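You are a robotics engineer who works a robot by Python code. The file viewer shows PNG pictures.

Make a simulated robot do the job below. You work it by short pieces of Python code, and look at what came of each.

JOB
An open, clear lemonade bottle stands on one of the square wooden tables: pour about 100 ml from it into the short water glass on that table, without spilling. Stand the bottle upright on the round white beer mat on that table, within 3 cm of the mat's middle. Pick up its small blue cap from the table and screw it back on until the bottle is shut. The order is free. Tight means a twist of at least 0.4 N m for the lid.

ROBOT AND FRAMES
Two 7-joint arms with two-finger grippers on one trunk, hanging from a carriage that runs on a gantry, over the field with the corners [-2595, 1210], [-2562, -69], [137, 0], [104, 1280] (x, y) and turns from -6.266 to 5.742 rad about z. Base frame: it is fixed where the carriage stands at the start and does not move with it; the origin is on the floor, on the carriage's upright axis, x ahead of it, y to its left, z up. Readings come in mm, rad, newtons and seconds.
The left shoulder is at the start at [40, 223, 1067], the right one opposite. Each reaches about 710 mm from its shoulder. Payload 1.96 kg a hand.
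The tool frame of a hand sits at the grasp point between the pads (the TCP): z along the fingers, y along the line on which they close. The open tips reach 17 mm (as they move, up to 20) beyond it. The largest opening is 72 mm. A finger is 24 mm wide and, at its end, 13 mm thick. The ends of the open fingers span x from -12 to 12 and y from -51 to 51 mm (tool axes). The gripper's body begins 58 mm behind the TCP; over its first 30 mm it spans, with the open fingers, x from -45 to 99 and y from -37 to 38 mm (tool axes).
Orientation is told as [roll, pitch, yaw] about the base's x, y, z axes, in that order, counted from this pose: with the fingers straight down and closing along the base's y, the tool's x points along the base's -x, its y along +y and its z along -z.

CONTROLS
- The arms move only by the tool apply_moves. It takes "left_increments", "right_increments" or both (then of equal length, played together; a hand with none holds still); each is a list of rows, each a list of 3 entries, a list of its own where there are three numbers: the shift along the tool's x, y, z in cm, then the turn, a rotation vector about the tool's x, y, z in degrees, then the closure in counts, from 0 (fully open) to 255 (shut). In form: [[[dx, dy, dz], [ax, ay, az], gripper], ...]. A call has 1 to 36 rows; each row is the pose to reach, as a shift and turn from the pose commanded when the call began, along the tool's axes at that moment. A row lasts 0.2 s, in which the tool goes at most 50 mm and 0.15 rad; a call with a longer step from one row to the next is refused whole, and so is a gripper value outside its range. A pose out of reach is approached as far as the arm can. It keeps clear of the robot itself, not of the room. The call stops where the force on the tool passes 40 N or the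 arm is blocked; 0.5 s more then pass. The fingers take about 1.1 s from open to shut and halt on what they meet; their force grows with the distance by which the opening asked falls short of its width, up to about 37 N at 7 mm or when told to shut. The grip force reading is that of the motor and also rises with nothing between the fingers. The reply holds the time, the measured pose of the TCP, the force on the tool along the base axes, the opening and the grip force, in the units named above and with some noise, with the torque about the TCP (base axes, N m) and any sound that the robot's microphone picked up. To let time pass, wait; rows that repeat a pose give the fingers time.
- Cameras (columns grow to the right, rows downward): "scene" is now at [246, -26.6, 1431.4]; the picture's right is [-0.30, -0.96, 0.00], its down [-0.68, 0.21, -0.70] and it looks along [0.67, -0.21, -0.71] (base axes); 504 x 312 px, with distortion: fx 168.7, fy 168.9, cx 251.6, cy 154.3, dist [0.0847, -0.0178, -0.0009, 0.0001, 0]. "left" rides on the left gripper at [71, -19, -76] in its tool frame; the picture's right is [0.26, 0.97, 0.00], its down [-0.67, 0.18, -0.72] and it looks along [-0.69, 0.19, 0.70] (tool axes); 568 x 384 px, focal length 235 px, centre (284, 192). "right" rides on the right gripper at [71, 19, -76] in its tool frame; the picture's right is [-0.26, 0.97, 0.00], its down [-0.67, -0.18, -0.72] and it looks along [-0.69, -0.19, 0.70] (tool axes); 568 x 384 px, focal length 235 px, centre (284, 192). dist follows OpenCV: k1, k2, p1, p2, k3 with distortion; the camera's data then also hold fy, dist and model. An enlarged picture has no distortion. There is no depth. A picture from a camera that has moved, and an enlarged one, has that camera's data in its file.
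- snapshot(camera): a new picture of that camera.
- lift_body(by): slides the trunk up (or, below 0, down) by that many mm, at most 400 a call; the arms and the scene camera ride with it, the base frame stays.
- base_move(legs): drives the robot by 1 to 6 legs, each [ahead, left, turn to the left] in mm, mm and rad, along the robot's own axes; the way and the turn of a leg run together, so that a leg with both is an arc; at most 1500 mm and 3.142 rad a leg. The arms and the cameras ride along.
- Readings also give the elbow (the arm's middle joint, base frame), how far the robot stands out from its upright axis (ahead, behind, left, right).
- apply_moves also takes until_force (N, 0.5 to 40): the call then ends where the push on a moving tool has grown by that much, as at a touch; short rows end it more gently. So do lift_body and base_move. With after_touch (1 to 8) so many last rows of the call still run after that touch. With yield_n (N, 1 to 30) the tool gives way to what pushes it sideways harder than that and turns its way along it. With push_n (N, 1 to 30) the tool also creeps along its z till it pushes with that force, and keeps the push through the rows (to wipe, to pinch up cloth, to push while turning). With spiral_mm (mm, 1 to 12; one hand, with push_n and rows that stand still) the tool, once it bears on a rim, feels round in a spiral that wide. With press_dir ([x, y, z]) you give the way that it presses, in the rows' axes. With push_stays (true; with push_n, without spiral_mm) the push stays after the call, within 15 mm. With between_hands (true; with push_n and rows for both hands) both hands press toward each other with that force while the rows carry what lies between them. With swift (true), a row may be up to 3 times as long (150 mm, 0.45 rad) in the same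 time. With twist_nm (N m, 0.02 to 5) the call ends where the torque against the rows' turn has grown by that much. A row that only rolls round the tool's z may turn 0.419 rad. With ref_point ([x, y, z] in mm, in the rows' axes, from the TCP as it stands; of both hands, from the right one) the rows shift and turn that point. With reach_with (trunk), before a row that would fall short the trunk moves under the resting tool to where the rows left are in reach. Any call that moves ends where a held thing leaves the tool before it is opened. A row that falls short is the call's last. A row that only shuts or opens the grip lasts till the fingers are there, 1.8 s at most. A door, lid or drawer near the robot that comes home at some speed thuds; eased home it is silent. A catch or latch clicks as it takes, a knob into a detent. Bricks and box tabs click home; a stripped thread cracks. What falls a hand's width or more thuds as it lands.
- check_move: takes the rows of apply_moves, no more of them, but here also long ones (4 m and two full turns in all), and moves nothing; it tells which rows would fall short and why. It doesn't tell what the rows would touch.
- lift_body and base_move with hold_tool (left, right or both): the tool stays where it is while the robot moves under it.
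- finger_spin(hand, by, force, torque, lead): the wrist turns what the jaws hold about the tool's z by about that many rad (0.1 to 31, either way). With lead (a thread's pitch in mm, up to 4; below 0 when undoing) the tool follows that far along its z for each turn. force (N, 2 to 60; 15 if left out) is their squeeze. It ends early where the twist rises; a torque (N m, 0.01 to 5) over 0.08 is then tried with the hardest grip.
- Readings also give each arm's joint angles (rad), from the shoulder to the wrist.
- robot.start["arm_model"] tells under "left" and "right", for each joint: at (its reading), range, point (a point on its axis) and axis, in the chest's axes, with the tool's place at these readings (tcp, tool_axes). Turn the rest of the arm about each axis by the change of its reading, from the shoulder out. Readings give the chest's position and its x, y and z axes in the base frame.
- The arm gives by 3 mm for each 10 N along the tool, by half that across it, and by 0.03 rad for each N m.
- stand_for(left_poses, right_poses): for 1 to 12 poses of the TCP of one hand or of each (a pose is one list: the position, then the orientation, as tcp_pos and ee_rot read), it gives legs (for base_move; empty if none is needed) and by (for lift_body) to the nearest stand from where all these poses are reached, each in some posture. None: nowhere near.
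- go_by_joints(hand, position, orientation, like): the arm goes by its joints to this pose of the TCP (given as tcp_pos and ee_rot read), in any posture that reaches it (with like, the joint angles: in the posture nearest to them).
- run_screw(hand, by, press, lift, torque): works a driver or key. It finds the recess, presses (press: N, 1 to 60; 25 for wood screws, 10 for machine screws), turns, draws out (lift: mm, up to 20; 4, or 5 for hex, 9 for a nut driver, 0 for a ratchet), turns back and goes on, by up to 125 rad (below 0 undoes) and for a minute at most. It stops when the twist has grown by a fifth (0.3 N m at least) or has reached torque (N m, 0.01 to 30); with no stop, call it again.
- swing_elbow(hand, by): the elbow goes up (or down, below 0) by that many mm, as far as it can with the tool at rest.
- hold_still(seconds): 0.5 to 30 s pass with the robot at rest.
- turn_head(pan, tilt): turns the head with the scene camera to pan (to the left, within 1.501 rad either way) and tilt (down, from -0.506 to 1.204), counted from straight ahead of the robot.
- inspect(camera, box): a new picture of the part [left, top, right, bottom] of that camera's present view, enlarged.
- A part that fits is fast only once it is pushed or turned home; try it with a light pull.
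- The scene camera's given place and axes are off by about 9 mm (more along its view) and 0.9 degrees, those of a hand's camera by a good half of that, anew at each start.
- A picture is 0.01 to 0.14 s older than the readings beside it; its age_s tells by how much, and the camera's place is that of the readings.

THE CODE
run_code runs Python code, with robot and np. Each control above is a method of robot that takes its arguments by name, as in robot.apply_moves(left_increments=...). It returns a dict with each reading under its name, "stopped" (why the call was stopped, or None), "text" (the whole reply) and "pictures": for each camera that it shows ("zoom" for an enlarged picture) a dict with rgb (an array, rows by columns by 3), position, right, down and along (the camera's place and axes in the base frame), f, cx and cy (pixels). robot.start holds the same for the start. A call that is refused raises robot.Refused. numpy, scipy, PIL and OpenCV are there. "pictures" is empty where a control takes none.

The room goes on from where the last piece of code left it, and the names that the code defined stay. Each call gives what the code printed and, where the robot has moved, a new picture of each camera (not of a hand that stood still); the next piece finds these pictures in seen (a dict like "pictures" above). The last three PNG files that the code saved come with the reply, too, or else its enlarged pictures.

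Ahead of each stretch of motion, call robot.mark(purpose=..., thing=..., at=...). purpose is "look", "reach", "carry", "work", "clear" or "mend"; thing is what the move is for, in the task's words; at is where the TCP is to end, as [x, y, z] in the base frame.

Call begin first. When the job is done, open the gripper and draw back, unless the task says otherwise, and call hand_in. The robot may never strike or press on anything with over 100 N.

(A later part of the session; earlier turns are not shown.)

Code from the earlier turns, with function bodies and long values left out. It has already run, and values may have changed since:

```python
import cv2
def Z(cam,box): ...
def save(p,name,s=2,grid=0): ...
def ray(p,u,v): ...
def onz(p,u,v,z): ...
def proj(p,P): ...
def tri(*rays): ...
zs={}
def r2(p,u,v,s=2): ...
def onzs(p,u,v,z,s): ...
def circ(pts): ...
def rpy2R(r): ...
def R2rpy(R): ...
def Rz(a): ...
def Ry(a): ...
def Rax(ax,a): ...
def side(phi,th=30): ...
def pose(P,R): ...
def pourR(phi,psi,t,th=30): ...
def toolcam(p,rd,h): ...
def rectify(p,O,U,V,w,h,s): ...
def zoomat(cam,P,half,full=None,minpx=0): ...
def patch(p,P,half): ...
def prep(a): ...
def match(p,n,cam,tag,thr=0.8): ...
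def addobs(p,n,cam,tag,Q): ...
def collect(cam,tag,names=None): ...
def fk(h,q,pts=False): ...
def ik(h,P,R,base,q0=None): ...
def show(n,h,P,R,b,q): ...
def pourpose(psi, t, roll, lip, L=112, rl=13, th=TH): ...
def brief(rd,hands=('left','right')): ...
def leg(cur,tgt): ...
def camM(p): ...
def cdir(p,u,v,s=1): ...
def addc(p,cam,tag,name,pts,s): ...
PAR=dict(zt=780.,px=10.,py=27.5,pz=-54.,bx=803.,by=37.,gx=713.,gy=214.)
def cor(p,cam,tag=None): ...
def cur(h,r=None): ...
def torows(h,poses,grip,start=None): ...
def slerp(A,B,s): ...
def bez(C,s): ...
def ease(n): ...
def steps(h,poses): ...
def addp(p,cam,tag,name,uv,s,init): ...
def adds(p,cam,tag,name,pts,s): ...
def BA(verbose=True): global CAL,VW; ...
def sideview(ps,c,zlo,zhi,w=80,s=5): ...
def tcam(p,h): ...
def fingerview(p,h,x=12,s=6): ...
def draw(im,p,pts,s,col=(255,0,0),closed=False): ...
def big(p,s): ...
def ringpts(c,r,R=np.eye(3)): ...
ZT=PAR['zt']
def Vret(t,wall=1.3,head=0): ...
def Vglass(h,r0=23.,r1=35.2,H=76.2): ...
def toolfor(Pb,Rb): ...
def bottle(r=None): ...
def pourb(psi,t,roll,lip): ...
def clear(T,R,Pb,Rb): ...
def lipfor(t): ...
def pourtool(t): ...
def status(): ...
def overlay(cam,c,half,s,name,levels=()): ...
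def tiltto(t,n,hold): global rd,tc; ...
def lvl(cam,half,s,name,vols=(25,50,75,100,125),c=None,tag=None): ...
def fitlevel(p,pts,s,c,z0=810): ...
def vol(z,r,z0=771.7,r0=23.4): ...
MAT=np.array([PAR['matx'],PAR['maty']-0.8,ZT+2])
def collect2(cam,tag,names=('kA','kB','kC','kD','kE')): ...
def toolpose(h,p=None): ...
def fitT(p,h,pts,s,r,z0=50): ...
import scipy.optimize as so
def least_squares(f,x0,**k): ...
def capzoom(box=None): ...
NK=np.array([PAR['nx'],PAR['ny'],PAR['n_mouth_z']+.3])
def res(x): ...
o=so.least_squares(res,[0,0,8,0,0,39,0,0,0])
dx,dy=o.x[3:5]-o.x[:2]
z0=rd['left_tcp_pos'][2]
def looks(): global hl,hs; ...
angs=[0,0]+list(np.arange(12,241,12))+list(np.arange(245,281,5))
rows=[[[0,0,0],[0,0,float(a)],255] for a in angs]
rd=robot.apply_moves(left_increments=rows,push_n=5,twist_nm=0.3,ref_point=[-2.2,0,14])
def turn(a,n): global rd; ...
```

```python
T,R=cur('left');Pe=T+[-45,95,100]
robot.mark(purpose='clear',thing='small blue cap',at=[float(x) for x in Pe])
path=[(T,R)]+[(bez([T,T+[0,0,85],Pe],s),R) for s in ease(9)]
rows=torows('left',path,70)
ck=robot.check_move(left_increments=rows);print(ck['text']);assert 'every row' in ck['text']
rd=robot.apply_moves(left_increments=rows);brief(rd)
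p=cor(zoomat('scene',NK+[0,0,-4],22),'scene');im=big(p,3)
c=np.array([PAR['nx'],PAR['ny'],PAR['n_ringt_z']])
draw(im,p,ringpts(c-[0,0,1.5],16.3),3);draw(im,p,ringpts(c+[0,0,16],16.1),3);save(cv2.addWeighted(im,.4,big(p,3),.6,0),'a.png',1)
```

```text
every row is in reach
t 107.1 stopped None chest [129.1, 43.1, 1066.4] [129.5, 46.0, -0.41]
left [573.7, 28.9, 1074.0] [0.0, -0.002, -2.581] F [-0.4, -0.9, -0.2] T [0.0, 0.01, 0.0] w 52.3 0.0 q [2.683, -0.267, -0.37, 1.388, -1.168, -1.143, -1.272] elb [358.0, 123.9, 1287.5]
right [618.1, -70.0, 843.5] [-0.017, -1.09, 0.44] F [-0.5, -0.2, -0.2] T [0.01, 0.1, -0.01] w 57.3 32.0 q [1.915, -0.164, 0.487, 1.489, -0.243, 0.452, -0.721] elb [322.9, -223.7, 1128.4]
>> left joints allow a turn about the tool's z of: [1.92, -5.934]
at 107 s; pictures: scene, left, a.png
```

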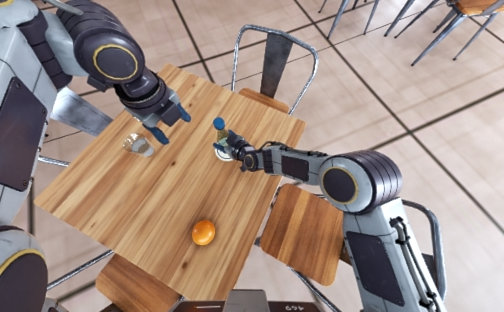

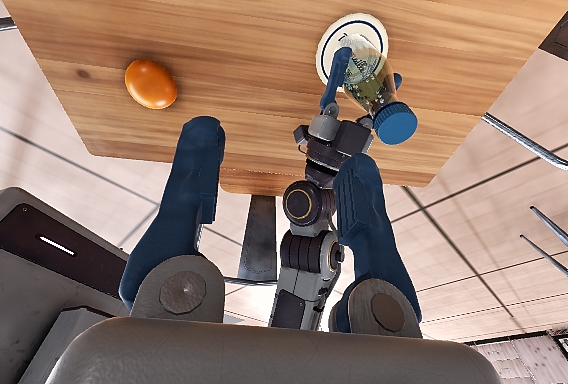

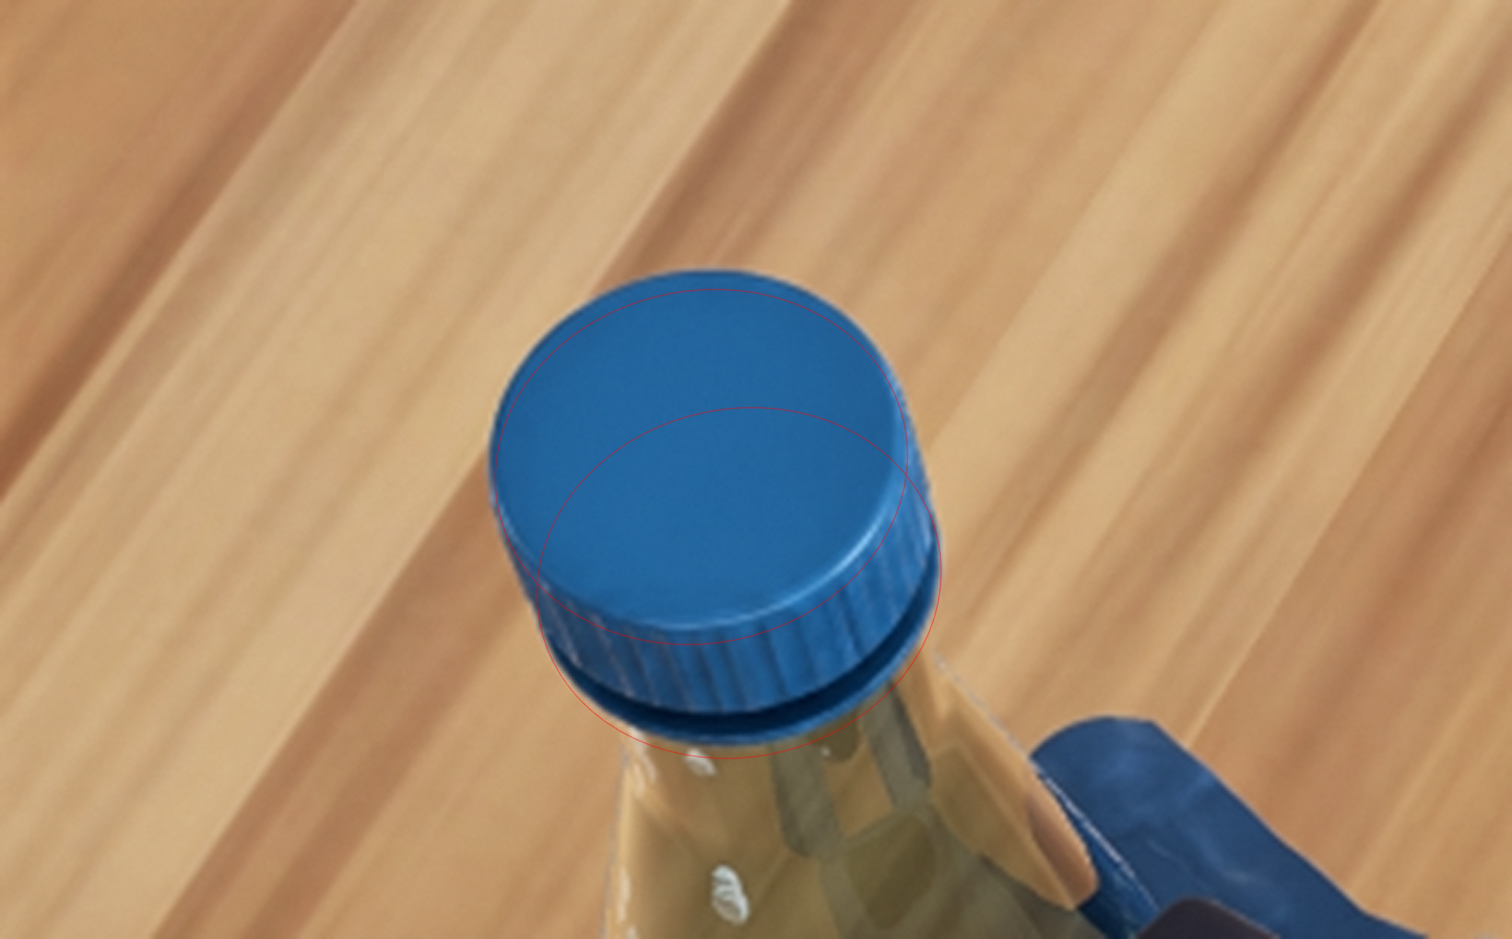

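```python
T,R=cur('right');um=np.array([np.cos(.44),np.sin(.44),0]);Pe=T-125*um+[0,0,105]
robot.mark(purpose='clear',thing='lemonade bottle',at=[float(x) for x in Pe])
path=[(T,R)]+[(bez([T,T-90*um+[0,0,25],Pe],s),R) for s in ease(11)]
rows=torows('right',path,0)
ck=robot.check_move(right_increments=rows);print(ck['text']);assert 'every row' in ck['text']
rd=robot.apply_moves(right_increments=rows);brief(rd)
fr=cor(robot.snapshot(camera='right')['pictures']['right'],'right')
pr9=cor(zoomat('right',NK+[0,0,-6],24,fr),'right')
save(sideview([pr9],NK[:2],930,975,w=60,s=18),'a.png',1)
p=cor(zoomat('scene',MAT+[0,0,70],[55,55,130]),'scene');im=big(p,3)
draw(im,p,ringpts([PAR['matx'],PAR['maty'],MAT[2]],28),3);save(cv2.addWeighted(im,.5,big(p,3),.5,0),'b.png',1)
save(zoomat('scene',[620,90,ZT],[230,230,0]),'c.png',2.5)
```

```text
every row is in reach
t 110.4 stopped None chest [129.1, 43.2, 1066.4] [129.5, 46.0, -0.41]
left [573.7, 28.8, 1074.1] [0.0, -0.002, -2.581] F [0.4, 1.1, -0.1] T [0.01, -0.02, -0.01] w 52.3 0.0 q [2.683, -0.265, -0.368, 1.386, -1.168, -1.145, -1.271] elb [355.0, 122.2, 1285.0]
right [504.3, -123.4, 948.1] [-0.018, -1.089, 0.44] F [0.1, 0.9, -0.3] T [0.02, 0.0, 0.01] w 71.4 0.0 q [2.449, 0.134, 0.4, 2.196, -0.367, 0.527, -0.815] elb [235.3, -270.9, 1249.7]
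>> right joints allow a turn about the tool's z of: [4.189, -2.269]
at 110 s; pictures: scene, right, a.png, b.png, c.png
```

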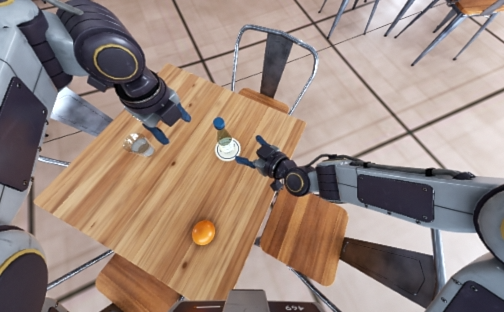

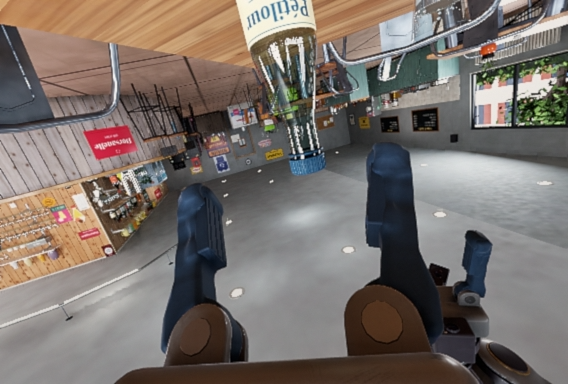

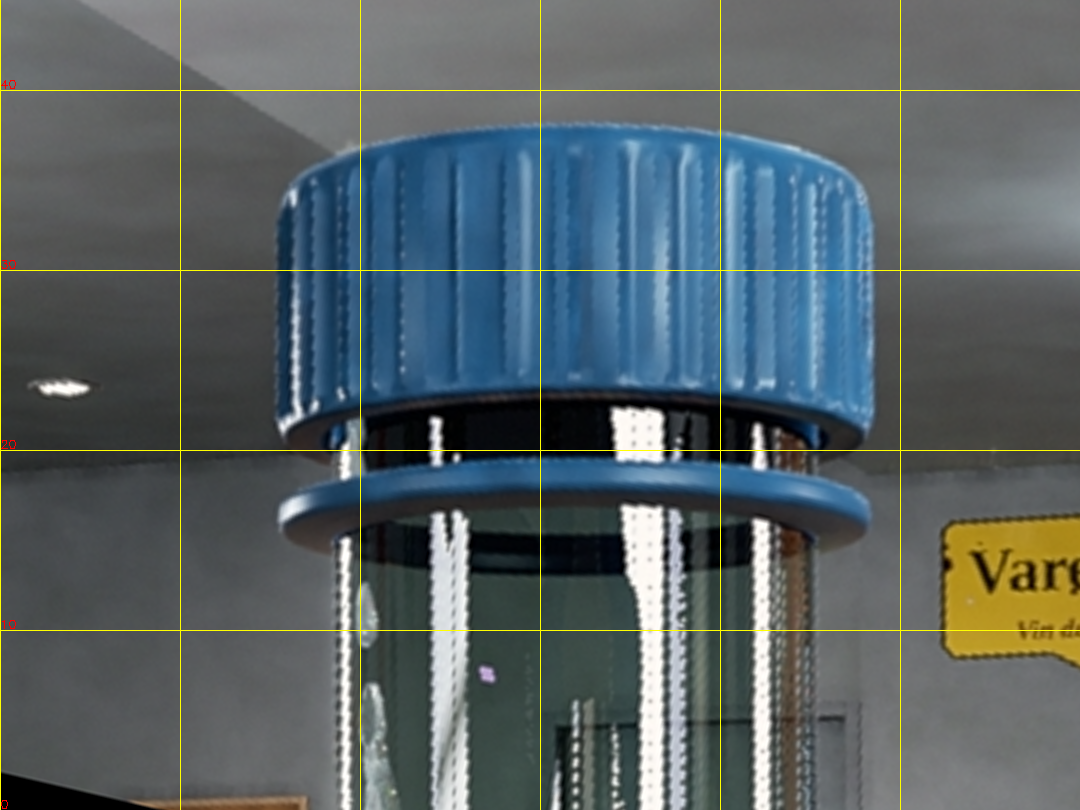

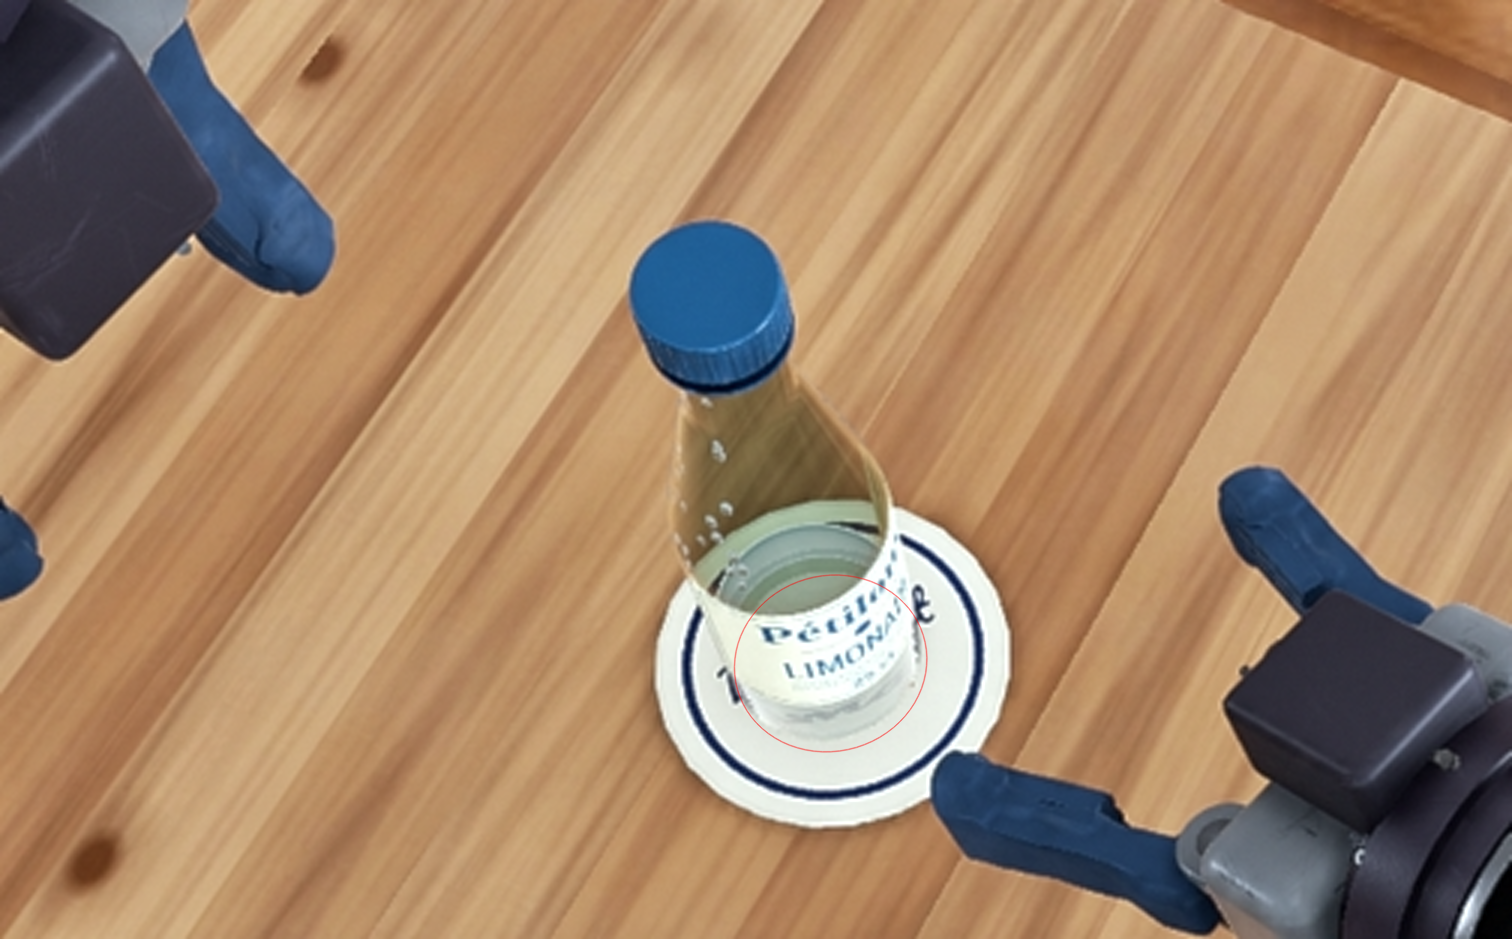

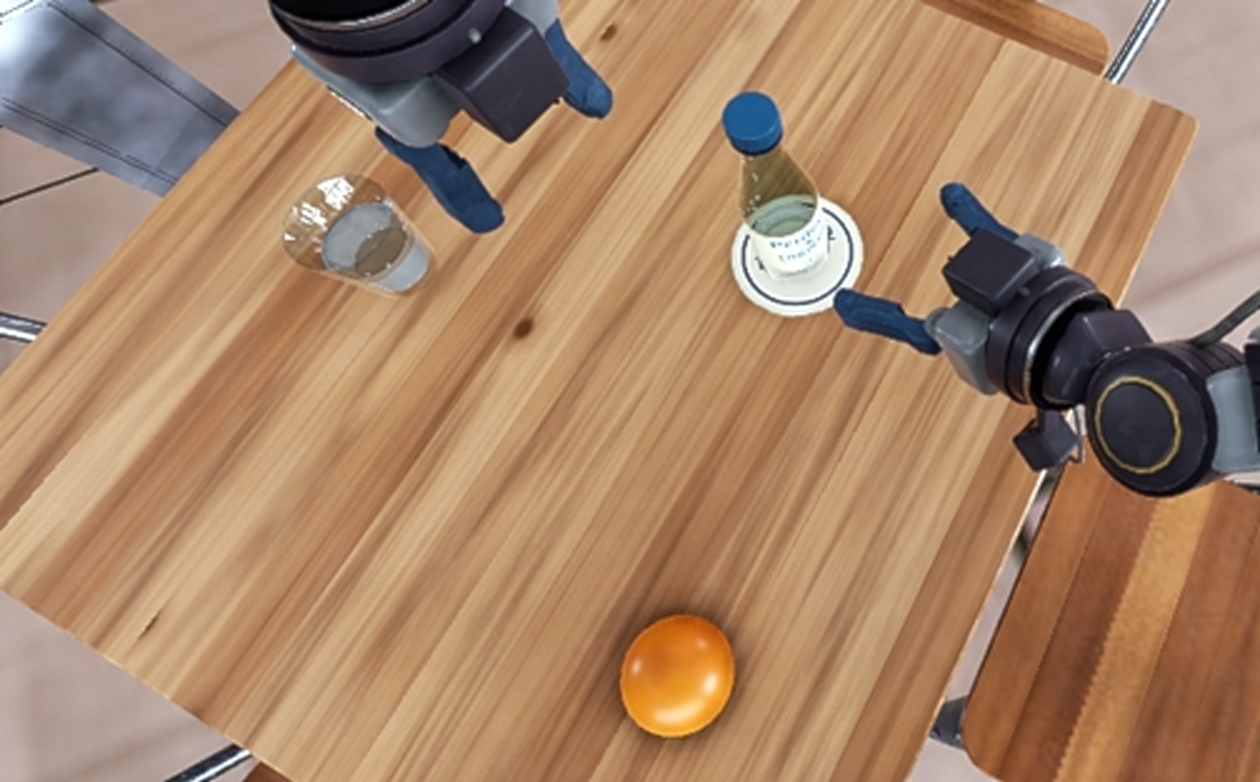

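Request:
hand_in()

```text
Handed in.
```

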